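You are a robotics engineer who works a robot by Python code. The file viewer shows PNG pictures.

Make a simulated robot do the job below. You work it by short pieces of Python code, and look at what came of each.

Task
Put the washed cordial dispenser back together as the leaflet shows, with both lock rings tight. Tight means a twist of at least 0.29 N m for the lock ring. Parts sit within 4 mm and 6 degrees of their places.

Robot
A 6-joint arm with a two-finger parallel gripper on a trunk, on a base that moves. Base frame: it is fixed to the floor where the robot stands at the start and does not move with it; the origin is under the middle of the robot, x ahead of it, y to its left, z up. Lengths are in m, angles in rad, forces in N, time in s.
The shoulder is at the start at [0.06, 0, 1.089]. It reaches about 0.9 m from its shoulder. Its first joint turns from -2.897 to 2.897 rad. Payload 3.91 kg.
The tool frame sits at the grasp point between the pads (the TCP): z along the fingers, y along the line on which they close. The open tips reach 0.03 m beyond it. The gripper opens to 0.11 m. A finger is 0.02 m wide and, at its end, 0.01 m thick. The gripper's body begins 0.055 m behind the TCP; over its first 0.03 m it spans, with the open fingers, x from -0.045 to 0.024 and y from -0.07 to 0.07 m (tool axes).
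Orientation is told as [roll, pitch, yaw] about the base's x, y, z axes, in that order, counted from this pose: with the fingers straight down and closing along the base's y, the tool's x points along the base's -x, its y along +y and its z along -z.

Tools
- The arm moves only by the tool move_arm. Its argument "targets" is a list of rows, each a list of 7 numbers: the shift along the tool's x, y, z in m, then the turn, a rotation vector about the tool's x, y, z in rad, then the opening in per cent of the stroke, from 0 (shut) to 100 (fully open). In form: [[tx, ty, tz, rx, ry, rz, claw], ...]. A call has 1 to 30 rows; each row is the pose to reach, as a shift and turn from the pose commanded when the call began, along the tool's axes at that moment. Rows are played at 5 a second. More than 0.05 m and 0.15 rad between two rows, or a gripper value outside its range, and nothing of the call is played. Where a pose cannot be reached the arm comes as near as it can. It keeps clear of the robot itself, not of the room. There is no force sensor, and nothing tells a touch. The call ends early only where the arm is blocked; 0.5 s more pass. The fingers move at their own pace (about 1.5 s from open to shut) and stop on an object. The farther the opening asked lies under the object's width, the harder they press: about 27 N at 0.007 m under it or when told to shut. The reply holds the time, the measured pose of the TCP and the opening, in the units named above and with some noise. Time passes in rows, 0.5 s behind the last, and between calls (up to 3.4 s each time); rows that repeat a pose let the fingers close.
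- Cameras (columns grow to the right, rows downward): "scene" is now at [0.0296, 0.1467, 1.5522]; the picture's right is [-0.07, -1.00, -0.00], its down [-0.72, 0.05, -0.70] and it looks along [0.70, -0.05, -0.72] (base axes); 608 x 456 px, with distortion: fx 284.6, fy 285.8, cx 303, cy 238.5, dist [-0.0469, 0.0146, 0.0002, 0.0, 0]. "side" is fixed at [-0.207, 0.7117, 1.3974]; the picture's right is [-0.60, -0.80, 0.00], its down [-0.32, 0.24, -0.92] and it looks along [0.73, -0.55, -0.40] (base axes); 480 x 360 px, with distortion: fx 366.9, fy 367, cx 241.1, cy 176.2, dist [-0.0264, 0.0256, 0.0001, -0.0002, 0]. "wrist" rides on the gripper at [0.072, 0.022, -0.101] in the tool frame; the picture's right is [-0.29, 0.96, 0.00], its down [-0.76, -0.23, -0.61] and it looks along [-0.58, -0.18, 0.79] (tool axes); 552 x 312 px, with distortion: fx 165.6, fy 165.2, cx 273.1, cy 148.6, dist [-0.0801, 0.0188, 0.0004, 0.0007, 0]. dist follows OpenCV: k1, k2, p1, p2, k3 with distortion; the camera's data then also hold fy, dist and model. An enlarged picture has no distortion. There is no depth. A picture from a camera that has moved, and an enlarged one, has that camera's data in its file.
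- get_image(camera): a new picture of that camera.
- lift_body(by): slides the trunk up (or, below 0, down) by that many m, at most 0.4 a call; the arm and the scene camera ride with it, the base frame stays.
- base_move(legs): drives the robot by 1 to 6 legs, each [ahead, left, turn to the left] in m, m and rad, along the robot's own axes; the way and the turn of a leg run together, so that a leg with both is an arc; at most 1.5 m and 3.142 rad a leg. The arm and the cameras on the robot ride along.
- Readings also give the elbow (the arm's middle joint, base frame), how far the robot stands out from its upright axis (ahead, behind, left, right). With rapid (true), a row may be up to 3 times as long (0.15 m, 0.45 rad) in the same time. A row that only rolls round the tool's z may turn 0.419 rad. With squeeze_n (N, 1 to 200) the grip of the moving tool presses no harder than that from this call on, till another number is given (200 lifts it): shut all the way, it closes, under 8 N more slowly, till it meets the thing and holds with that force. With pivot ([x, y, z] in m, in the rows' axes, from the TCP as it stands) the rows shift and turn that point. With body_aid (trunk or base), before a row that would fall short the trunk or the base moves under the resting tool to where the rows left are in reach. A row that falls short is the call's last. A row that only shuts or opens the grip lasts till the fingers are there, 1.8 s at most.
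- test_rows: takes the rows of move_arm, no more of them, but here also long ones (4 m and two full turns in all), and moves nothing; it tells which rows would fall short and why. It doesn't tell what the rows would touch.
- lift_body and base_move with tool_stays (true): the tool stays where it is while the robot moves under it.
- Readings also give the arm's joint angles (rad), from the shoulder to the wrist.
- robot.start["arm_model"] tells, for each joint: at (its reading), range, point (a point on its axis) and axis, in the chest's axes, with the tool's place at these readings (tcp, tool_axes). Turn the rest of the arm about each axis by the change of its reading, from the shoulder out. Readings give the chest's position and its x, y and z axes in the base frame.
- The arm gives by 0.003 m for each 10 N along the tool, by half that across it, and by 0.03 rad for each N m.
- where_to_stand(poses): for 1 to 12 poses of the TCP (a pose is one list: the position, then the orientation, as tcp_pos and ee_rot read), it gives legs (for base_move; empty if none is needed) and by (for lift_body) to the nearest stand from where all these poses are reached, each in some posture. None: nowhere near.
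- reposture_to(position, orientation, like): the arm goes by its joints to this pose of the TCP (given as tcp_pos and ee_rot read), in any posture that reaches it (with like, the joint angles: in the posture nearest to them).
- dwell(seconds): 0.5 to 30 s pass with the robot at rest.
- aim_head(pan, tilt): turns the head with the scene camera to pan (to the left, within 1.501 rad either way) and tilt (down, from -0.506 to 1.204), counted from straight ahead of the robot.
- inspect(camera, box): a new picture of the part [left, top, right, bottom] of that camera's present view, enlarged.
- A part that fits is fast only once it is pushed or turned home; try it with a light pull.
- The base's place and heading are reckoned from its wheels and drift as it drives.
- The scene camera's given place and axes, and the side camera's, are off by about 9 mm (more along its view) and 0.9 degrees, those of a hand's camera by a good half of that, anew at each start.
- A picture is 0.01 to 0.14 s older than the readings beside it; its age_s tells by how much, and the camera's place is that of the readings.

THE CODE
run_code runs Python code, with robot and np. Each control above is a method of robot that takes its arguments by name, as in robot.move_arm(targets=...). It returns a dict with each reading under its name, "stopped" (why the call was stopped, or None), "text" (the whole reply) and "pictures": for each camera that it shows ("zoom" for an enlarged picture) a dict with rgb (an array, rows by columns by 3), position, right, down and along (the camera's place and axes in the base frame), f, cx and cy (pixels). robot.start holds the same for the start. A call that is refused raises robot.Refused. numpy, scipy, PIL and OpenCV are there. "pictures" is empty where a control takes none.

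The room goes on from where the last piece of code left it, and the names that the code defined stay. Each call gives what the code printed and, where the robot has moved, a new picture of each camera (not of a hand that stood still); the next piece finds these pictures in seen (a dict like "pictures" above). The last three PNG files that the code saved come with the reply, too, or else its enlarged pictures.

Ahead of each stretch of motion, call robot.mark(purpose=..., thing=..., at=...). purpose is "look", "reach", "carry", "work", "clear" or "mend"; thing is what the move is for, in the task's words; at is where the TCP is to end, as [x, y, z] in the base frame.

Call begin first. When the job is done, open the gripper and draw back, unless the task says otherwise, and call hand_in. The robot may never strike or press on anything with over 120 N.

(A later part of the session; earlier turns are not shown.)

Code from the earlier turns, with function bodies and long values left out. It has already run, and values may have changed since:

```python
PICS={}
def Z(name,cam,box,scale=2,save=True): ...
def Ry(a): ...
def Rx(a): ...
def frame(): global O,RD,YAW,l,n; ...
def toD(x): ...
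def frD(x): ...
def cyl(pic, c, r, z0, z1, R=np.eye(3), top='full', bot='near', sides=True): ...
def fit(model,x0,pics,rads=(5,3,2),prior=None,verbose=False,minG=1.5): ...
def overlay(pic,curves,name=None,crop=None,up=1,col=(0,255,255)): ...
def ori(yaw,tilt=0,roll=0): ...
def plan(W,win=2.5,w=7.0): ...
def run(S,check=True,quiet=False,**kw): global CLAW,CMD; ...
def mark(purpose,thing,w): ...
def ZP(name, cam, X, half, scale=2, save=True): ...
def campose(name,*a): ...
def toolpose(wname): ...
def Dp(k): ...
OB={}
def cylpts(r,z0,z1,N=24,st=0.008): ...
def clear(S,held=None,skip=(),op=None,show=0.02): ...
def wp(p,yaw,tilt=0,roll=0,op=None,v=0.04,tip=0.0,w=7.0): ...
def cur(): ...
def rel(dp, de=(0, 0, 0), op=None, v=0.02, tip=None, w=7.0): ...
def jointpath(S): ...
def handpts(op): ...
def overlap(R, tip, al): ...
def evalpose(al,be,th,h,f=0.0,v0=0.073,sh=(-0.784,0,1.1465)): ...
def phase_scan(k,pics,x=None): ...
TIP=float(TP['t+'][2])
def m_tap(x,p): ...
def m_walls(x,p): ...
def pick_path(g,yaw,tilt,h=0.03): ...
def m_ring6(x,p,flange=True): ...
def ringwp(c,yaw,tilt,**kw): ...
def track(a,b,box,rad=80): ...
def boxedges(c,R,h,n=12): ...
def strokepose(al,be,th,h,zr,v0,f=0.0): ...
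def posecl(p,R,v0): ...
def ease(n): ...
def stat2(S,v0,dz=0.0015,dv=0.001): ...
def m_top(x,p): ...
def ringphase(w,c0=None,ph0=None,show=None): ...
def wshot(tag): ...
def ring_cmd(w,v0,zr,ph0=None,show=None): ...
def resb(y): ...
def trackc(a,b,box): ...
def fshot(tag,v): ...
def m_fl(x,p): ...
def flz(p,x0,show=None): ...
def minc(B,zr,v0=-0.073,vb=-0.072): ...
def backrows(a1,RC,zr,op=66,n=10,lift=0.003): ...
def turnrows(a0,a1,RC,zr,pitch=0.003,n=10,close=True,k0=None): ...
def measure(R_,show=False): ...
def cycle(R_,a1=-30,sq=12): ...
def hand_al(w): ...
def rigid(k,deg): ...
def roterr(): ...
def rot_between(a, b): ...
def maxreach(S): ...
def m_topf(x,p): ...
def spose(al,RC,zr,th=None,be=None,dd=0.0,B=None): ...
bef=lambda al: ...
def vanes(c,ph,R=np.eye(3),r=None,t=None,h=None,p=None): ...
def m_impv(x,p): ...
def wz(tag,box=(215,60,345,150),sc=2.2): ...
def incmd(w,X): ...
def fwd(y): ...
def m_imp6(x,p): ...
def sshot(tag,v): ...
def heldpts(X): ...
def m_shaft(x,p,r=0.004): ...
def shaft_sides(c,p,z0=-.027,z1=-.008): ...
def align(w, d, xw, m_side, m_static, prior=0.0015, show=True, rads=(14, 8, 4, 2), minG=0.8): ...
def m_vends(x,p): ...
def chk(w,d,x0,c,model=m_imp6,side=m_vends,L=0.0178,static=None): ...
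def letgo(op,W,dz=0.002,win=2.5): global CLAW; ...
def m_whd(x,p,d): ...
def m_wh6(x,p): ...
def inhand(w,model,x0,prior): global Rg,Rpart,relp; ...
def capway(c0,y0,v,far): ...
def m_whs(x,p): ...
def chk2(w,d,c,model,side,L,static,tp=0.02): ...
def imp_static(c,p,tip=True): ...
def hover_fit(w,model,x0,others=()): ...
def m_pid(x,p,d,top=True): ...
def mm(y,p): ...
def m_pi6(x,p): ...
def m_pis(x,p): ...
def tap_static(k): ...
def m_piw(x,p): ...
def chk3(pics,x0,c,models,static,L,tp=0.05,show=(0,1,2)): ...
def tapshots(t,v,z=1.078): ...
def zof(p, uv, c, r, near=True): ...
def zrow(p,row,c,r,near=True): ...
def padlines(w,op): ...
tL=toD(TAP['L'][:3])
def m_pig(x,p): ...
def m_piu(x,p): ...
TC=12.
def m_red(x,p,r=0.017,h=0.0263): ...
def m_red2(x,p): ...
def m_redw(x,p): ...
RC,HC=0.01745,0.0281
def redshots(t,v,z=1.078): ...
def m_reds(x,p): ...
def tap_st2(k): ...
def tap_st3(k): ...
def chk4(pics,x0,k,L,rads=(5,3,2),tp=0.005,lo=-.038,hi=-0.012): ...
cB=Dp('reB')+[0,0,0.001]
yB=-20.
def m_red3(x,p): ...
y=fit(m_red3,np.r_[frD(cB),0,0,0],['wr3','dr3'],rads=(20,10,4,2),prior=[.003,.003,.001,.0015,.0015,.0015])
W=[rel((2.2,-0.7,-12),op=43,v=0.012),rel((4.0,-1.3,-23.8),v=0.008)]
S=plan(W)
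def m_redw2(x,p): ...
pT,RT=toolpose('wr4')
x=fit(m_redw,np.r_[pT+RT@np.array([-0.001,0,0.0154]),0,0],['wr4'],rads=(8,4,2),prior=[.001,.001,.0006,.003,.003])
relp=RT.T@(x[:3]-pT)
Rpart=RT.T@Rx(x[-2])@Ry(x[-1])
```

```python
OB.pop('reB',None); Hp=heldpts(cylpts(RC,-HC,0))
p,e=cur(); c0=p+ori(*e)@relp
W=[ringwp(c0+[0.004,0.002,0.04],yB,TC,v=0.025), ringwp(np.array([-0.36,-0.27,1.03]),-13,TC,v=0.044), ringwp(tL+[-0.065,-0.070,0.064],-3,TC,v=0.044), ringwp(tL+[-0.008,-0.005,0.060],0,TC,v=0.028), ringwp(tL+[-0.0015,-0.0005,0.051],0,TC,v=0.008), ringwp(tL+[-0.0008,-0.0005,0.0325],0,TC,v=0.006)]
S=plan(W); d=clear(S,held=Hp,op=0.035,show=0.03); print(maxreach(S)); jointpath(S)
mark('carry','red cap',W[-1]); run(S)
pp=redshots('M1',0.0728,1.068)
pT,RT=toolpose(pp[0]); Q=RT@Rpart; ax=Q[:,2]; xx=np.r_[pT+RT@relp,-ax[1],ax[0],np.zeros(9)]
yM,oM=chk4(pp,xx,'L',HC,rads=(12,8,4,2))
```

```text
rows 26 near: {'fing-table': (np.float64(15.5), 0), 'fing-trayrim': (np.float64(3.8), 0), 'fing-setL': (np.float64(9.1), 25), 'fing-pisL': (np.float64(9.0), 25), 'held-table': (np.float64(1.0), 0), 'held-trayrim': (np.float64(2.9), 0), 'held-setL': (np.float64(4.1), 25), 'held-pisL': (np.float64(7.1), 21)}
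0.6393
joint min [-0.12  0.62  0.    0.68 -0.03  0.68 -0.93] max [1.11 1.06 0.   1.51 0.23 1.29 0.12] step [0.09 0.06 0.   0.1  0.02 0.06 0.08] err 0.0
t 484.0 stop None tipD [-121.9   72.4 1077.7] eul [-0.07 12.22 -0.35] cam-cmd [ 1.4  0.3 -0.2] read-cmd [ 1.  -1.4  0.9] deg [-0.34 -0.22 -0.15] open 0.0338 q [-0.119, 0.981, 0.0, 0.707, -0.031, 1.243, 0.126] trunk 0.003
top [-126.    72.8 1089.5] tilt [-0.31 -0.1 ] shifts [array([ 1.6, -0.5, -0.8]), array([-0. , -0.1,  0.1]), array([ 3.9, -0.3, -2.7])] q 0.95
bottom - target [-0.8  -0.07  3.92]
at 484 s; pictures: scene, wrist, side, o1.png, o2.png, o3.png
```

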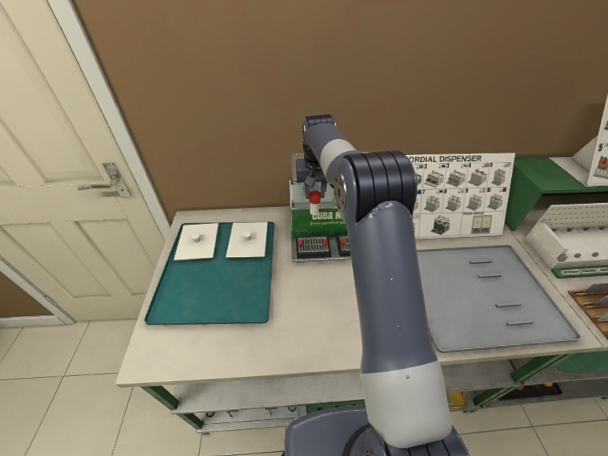

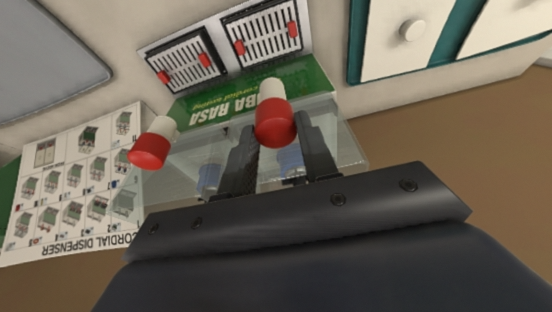

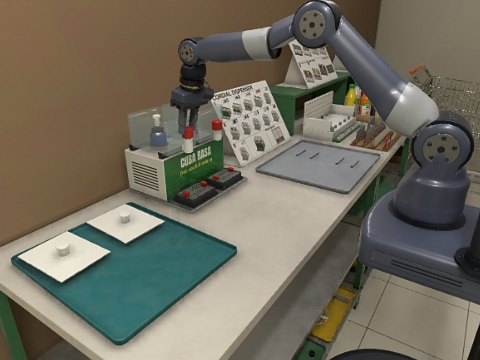

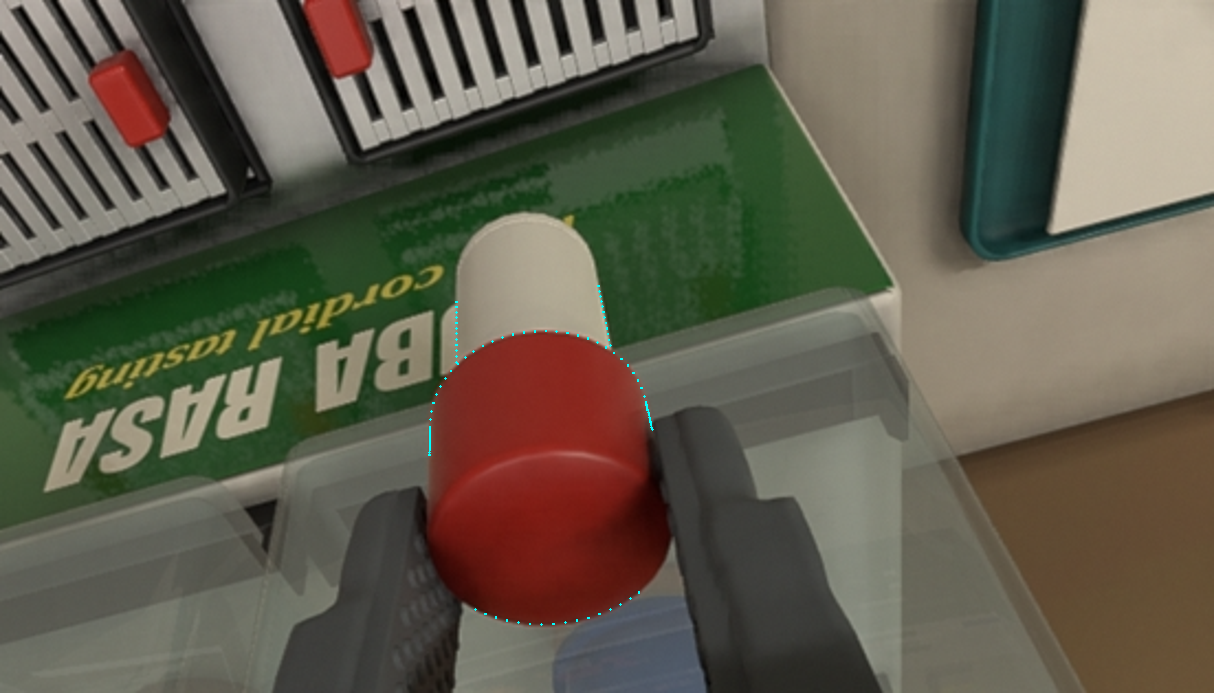

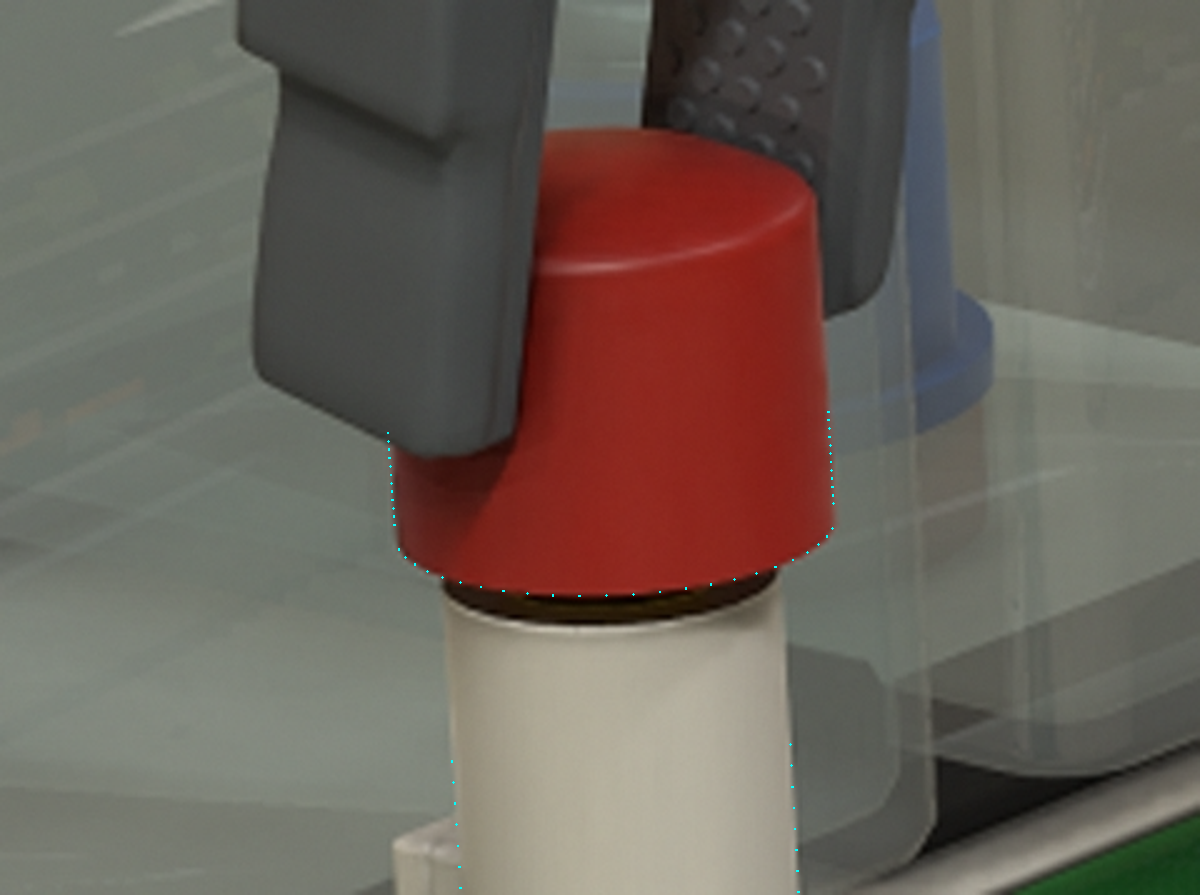

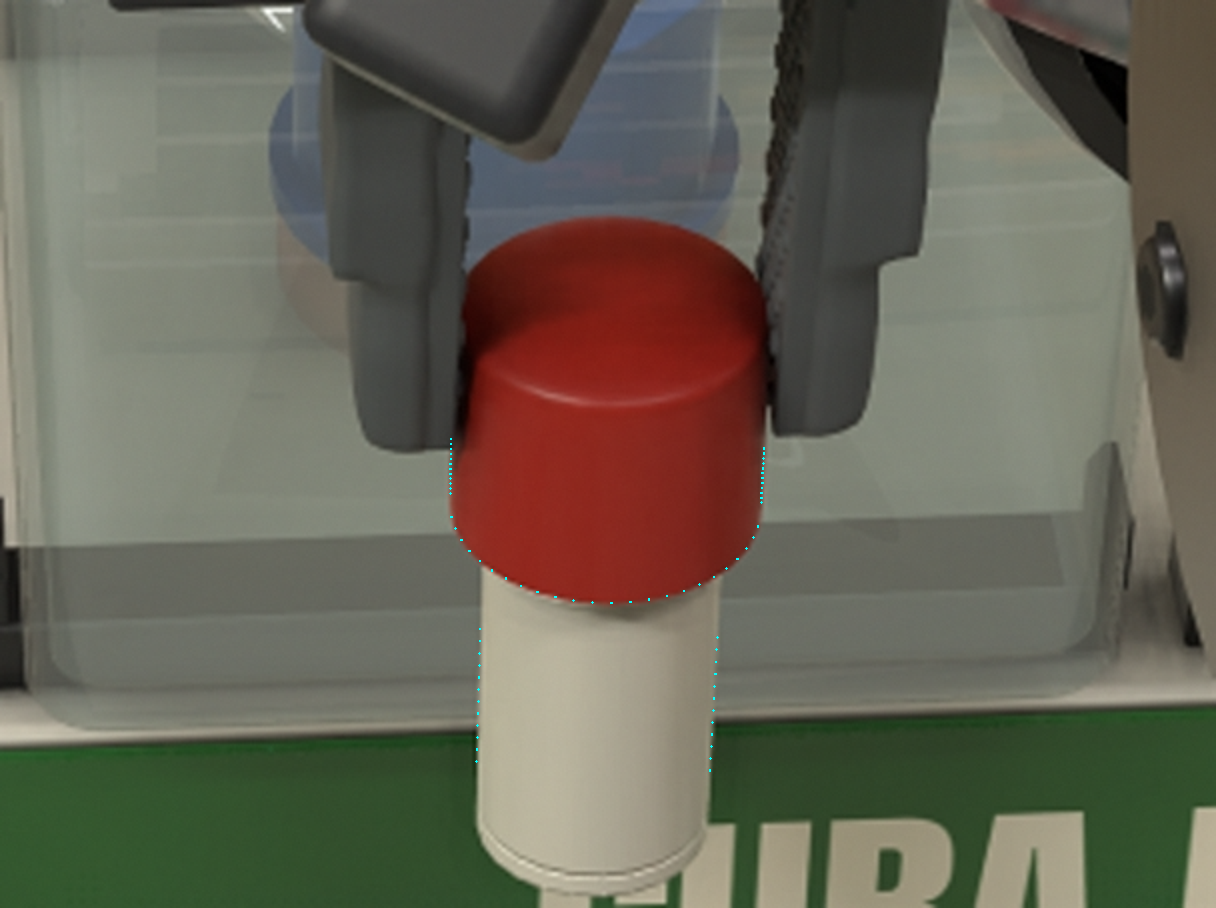

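```python
W=[rel((0.3,0.0,-2),v=0.002),rel((0.3,0.0,-8),v=0.003)]
S=plan(W,win=1.5); mark('work','red cap',W[-1]); run(S)
pp=redshots('M2',0.0728,1.062)
pT,RT=toolpose(pp[0]); xx=yM.copy(); xx[:3]=pT+RT@relp; xx[5:8]=0
yM2,oM=chk4(pp,xx,'L',HC,rads=(20,10,4,2),hi=-0.018)
```

```text
t 485.2 stop None tipD [-121.9   71.4 1073.8] eul [-0.07 12.35 -0.17] cam-cmd [ 1.  -0.8  4. ] read-cmd [ 0.3 -0.5  3.6] deg [-0.17 -0.35 -0.11] open 0.0338 q [-0.115, 0.983, 0.0, 0.717, -0.03, 1.227, 0.124] trunk 0.003
top [-126.1   71.9 1085.4] tilt [-0.31 -0.27] shifts [array([ 1.7, -0.5, -0.5]), array([ 0. , -0.1,  0.1]), array([ 4.2, -0.4, -3. ])] q 0.96
bottom - target [-0.84 -1.   -0.18]
at 485 s; pictures: scene, wrist, side, o1.png, o2.png, o3.png
```

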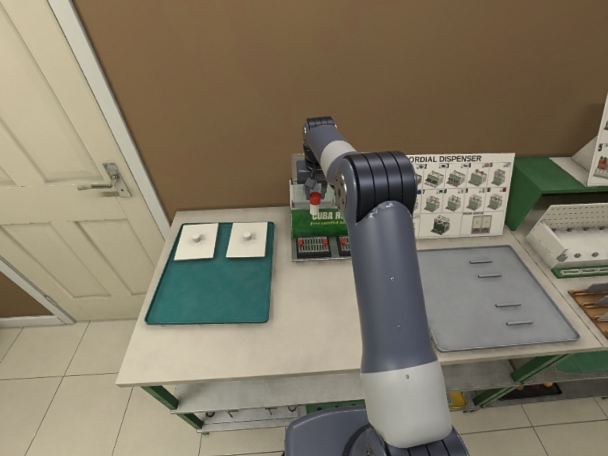

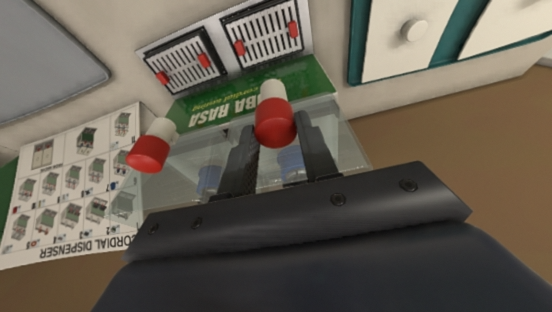

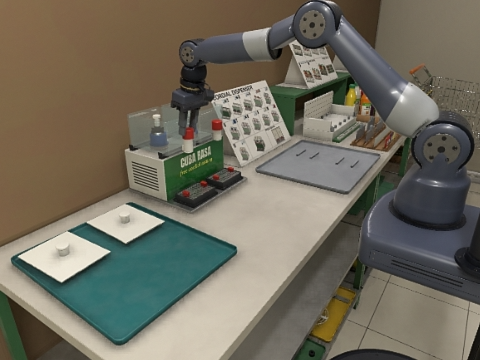

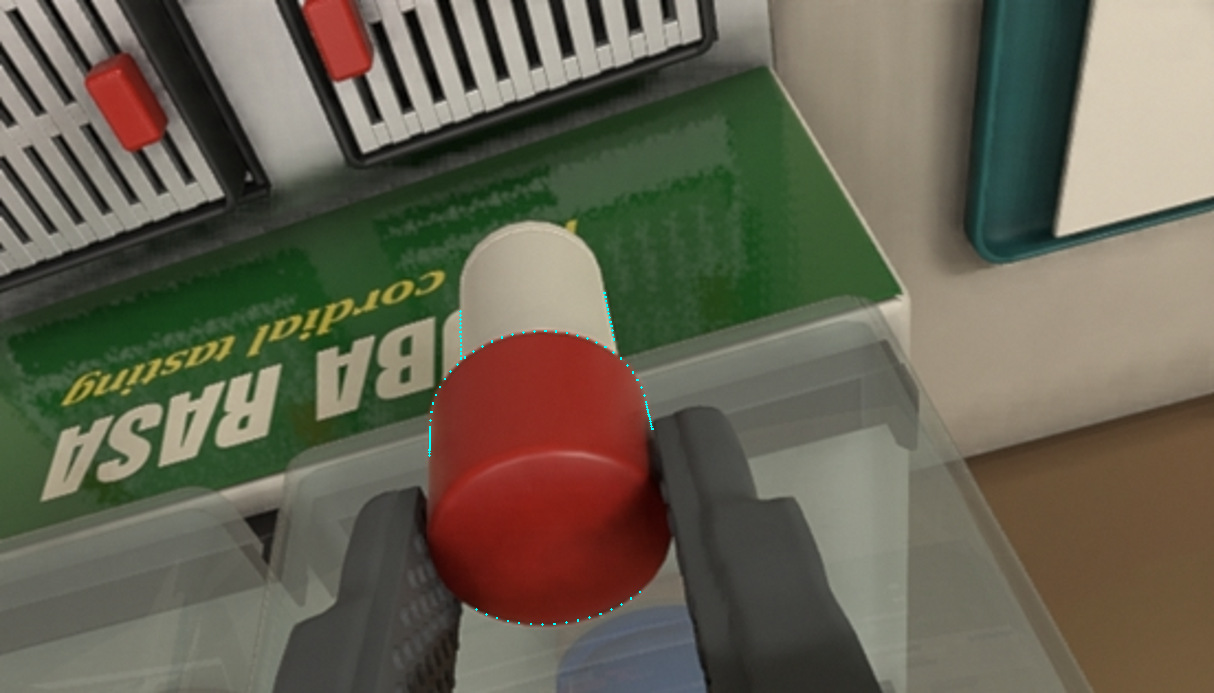

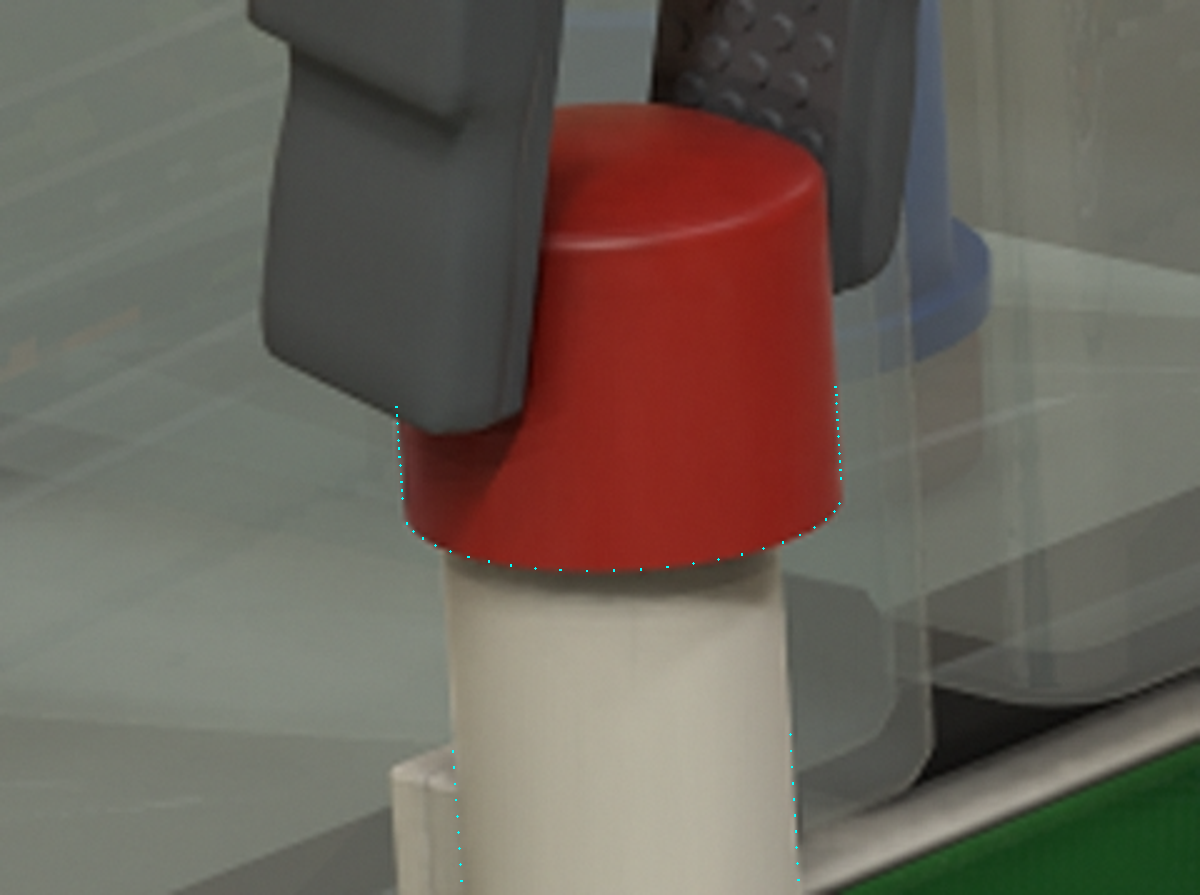

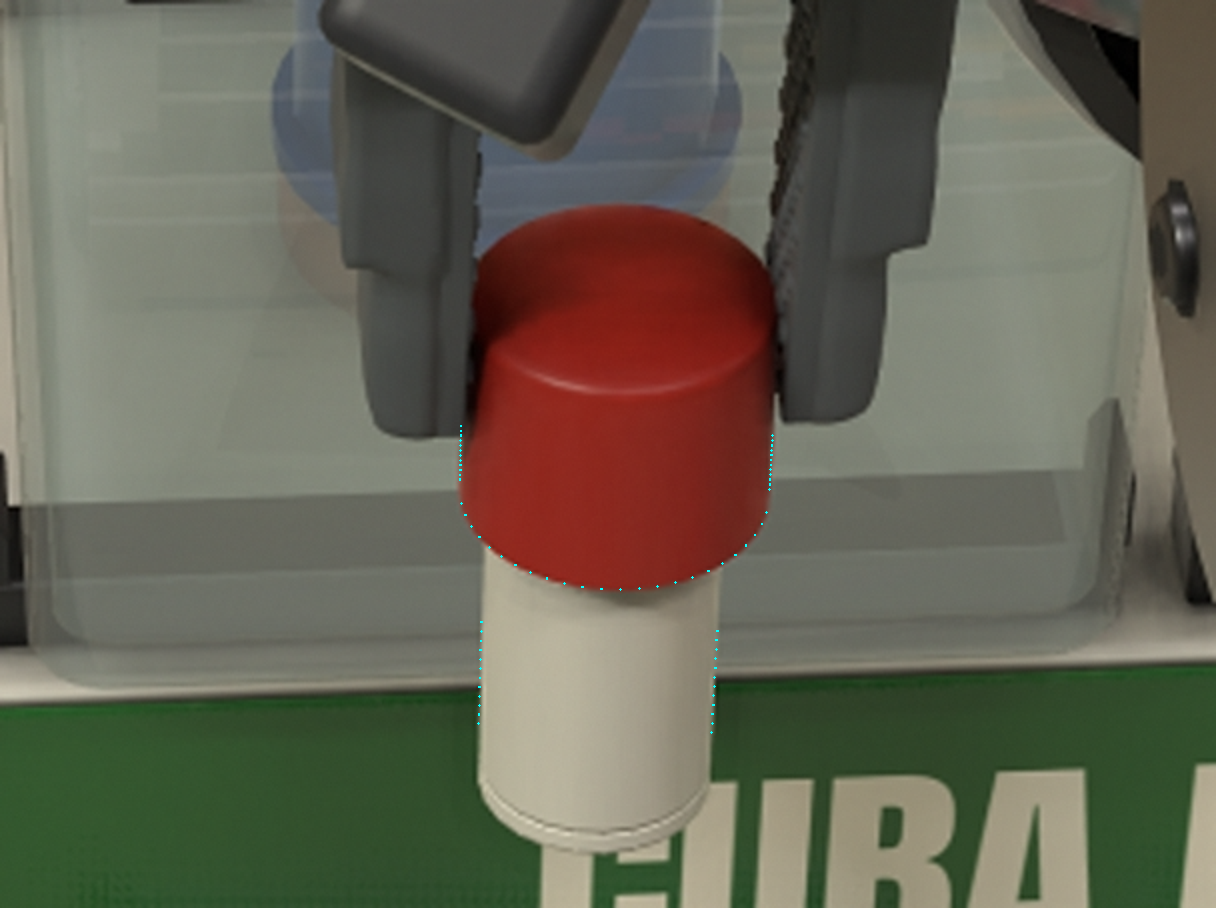

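```python
W=[rel((0.15,0.2,3.2),v=0.0035),rel((0.55,0.8,3.2),v=0.0005),rel((0.55,0.8,-0.5),v=0.002)]
S=plan(W,win=1.0); mark('mend','red cap',W[-1]); run(S)
pp=redshots('M3',0.0728,1.062)
pT,RT=toolpose(pp[0]); xx=yM.copy(); xx[:3]=pT+RT@relp; xx[5:8]=0
yM3,oM=chk4(pp,xx,'L',HC,rads=(20,10,4,2),hi=-0.018)
```

```text
t 486.3 stop None tipD [-121.2   72.6 1073.2] eul [-0.07 12.43 -0.34] cam-cmd [ 1.1 -0.2  3.9] read-cmd [-0.1 -0.9  4. ] deg [-0.34 -0.43 -0.14] open 0.0338 q [-0.119, 0.984, 0.0, 0.716, -0.033, 1.227, 0.127] trunk 0.003
top [-125.9   72.4 1085.4] tilt [-0.45 -0.45] shifts [array([ 2.1,  0.3, -1. ]), array([ 0. , -0.1,  0.1]), array([ 3.8, -0.3, -2.6])] q 0.95
bottom - target [-0.56 -0.63 -0.19]
at 486 s; pictures: scene, wrist, side, o1.png, o2.png, o3.png
```

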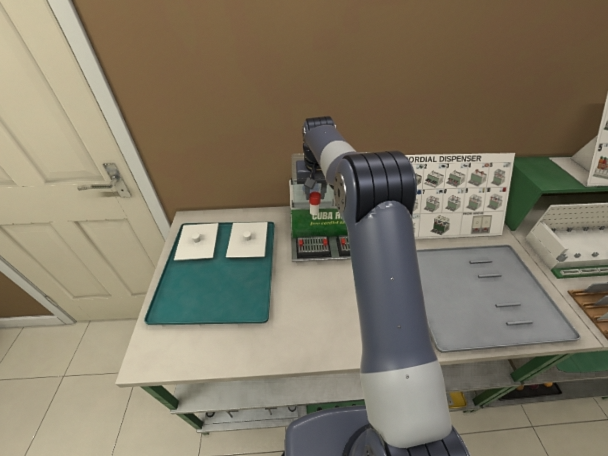

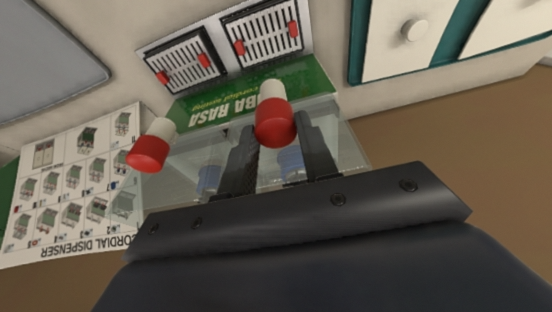

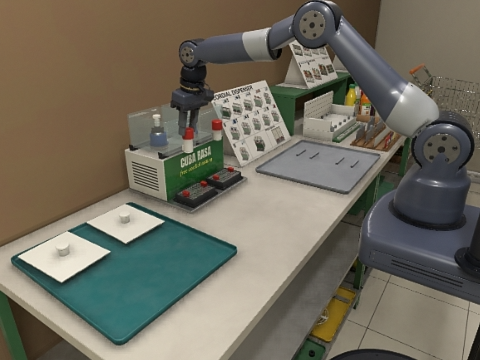

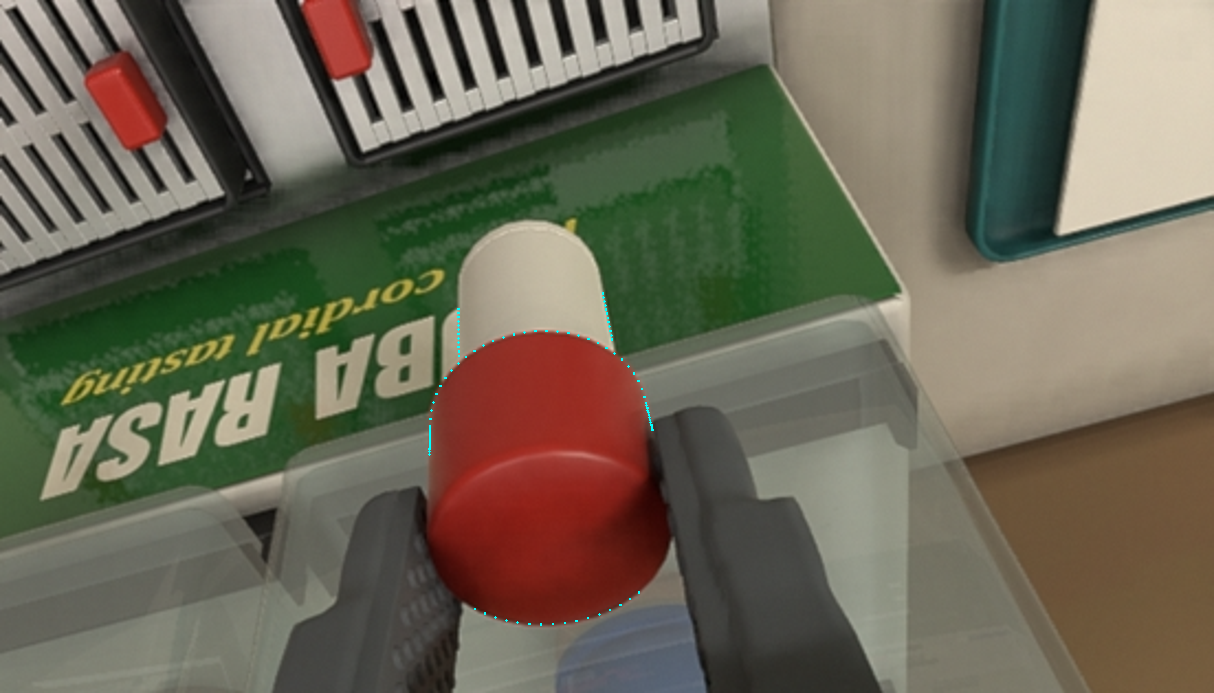

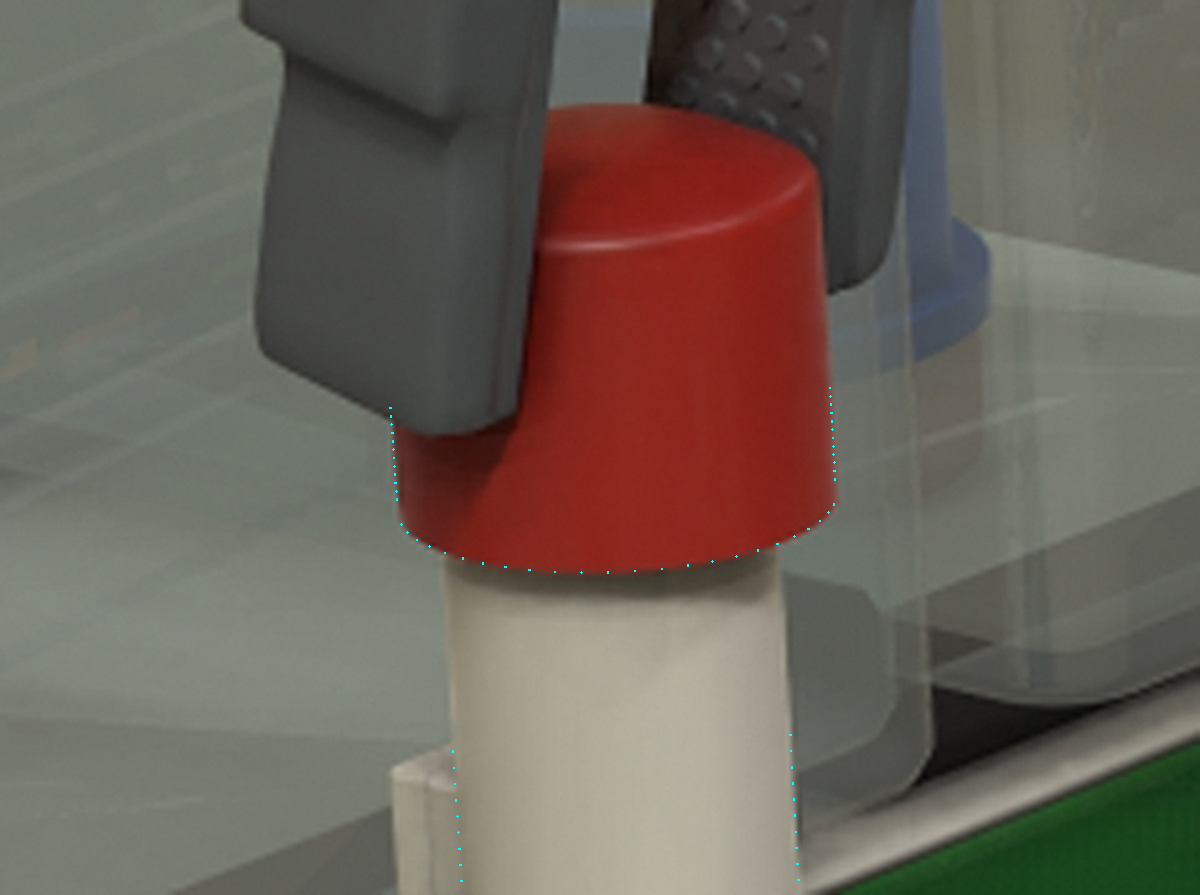

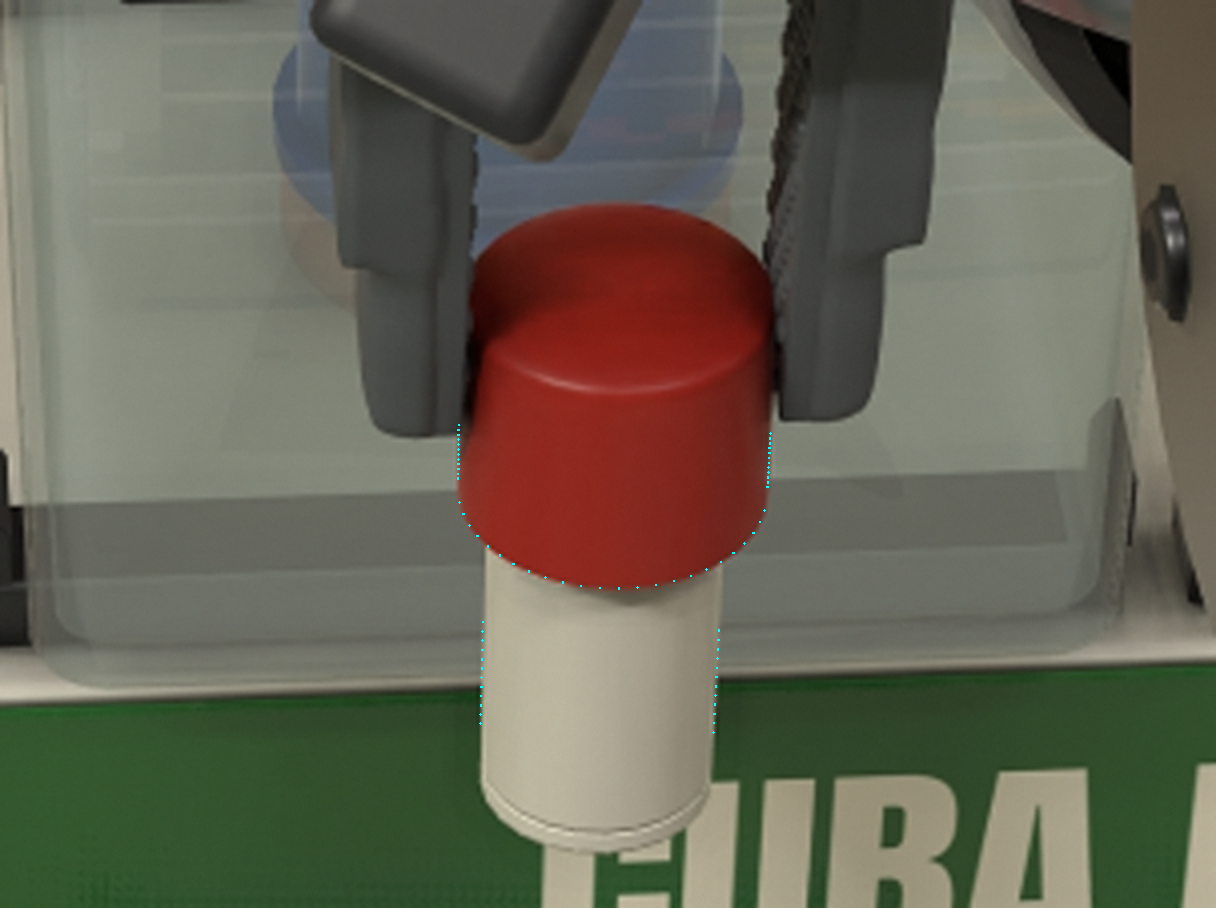

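```python
W=[rel((0.2,0.35,3.0),v=0.0033),rel((0.55,1.0,3.0),v=0.0005),rel((0.55,1.0,-0.5),v=0.002)]
S=plan(W,win=1.0); mark('mend','red cap',W[-1]); run(S)
pp=redshots('M4',0.0728,1.062)
pT,RT=toolpose(pp[0]); xx=yM.copy(); xx[:3]=pT+RT@relp; xx[5:8]=0
yM4,oM=chk4(pp,xx,'L',HC,rads=(20,10,4,2),hi=-0.018)
```

```text
t 487.5 stop None tipD [-122.3   73.  1068.7] eul [-0.01 12.39 -0.47] cam-cmd [-0.5 -0.8 -0.1] read-cmd [-0.7  0.1  0.3] deg [-0.46 -0.39 -0.11] open 0.0338 q [-0.12, 0.988, 0.0, 0.721, -0.037, 1.22, 0.131] trunk 0.003
top [-125.3   73.4 1080.9] tilt [-0.4  -0.19] shifts [array([ 0.5, -0.5, -1.1]), array([ 0. , -0.1,  0.1]), array([ 4.2, -0.4, -3. ])] q 0.94
bottom - target [-0.08  0.47 -4.66]
at 488 s; pictures: scene, wrist, side, o1.png, o2.png, o3.png
```

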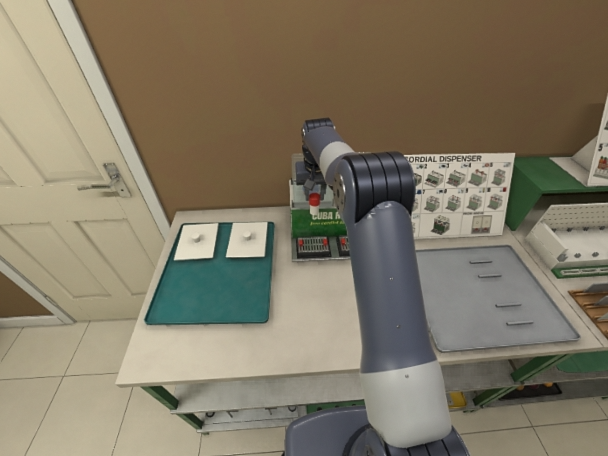

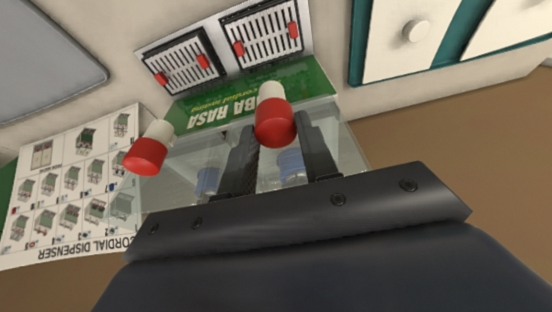

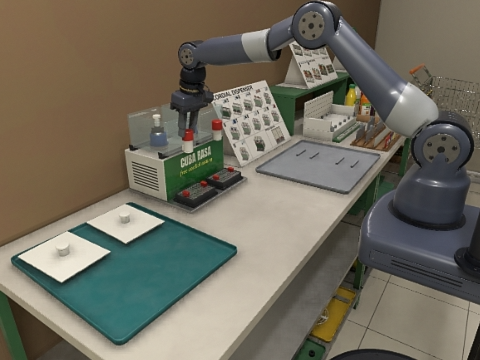

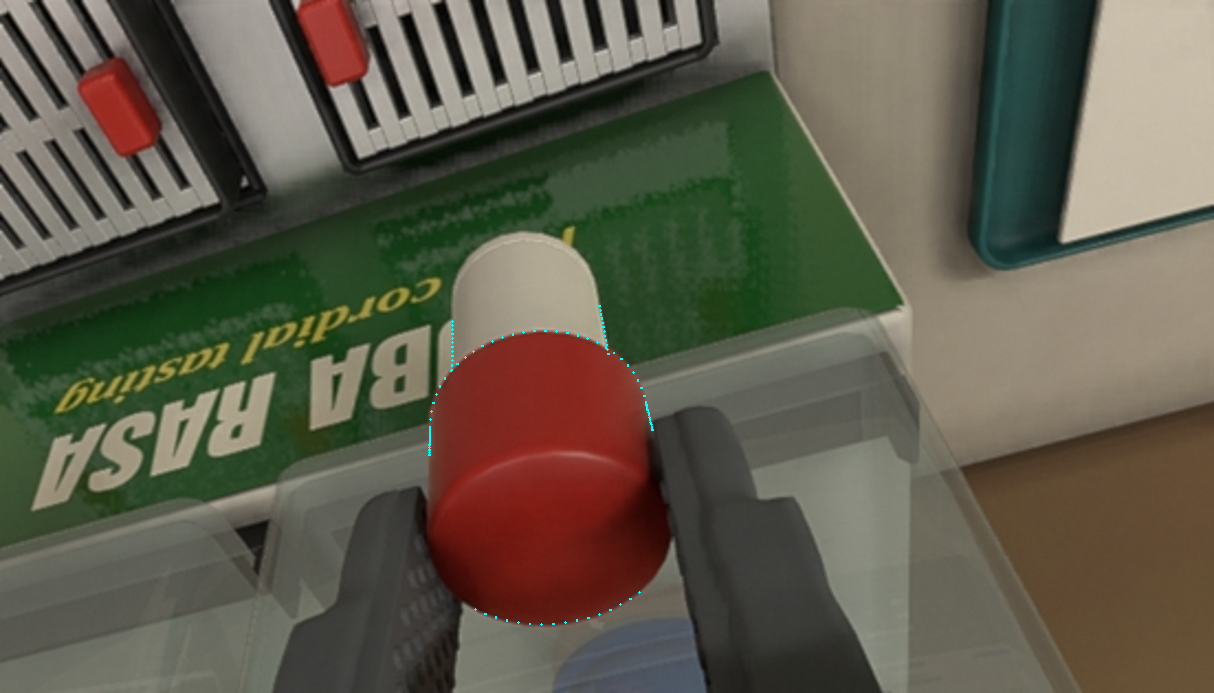

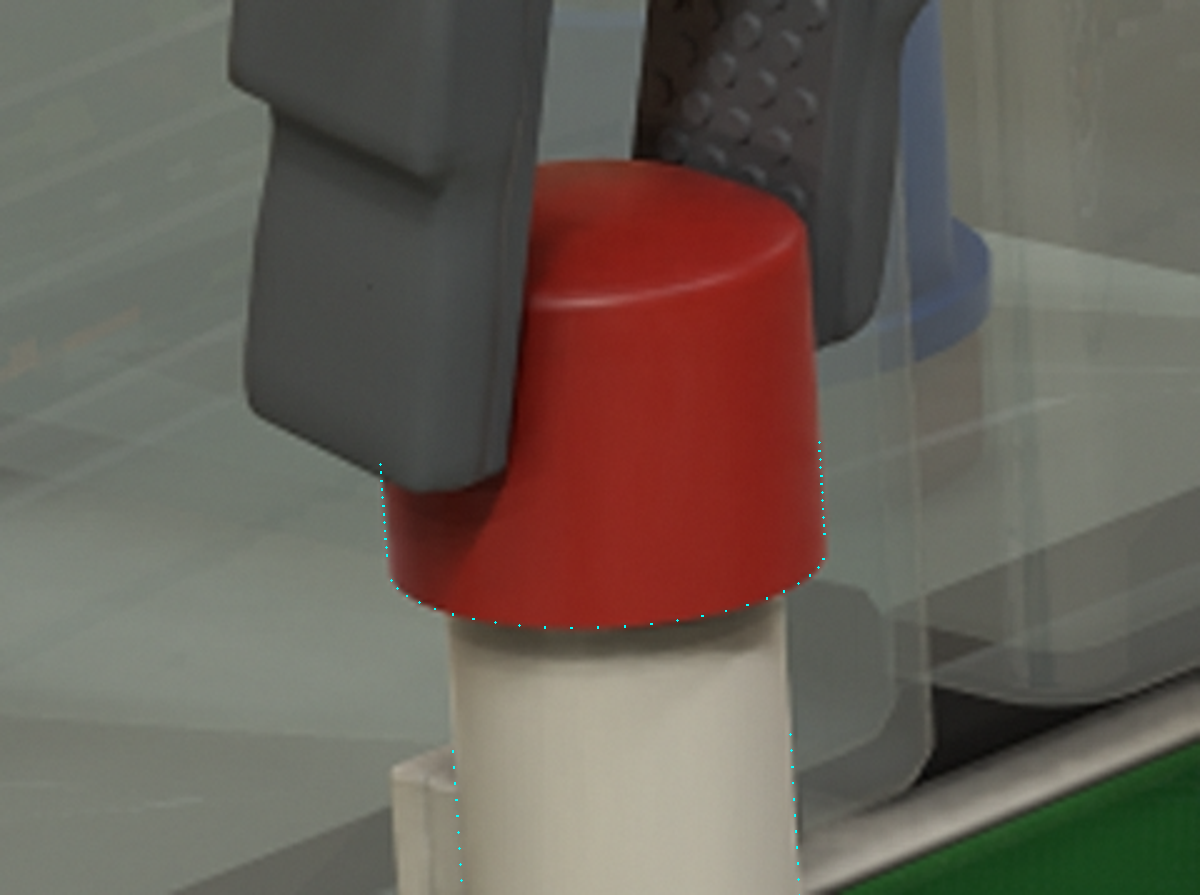

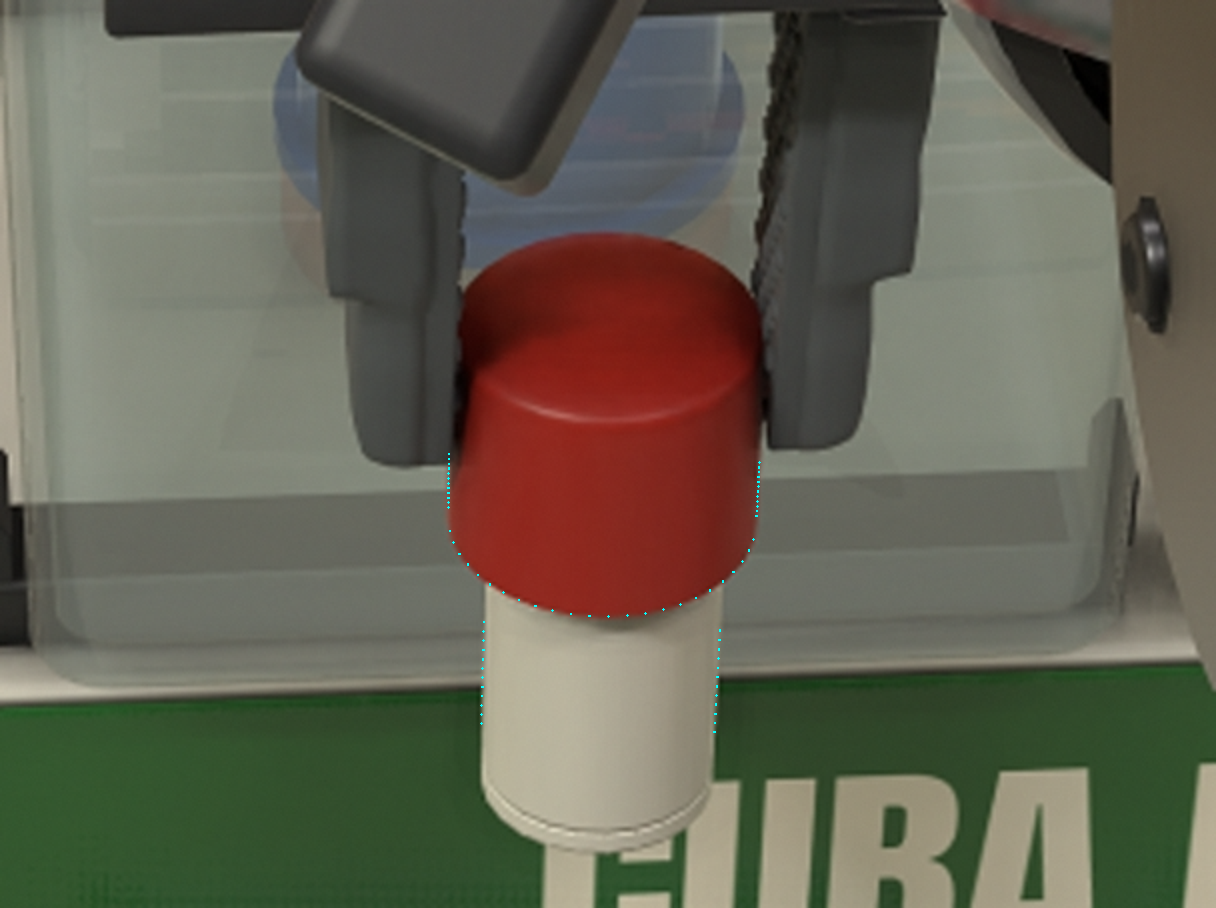

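```python
W=[rel((0,-0.3,-10.3),v=0.003)]
S=plan(W,win=1.5); mark('work','red cap',W[-1]); run(S)
pp=redshots('M5',0.0728,1.056)
pT,RT=toolpose(pp[0]); xx=yM.copy(); xx[:3]=pT+RT@relp; xx[5:8]=0
yM5,oM=chk4(pp,xx,'L',HC,rads=(20,10,4,2),hi=-0.024)
```

```text
t 488.7 stop None tipD [-121.8   73.9 1065.2] eul [ 0.   12.39 -0.3 ] cam-cmd [0.  0.3 6.7] read-cmd [ 0.8 -0.7  7.7] deg [-0.29 -0.39 -0.06] open 0.0338 q [-0.119, 0.995, 0.0, 0.723, -0.031, 1.21, 0.127] trunk 0.003
top [-125.3   73.1 1077. ] tilt [-0.32 -0.17] shifts [array([ 0.9,  0.7, -0.5]), array([-0. , -0.2,  0.1]), array([ 4. , -0.3, -3.1])] q 0.95
bottom - target [-0.05  0.22 -8.56]
at 489 s; pictures: scene, wrist, side, o1.png, o2.png, o3.png
```

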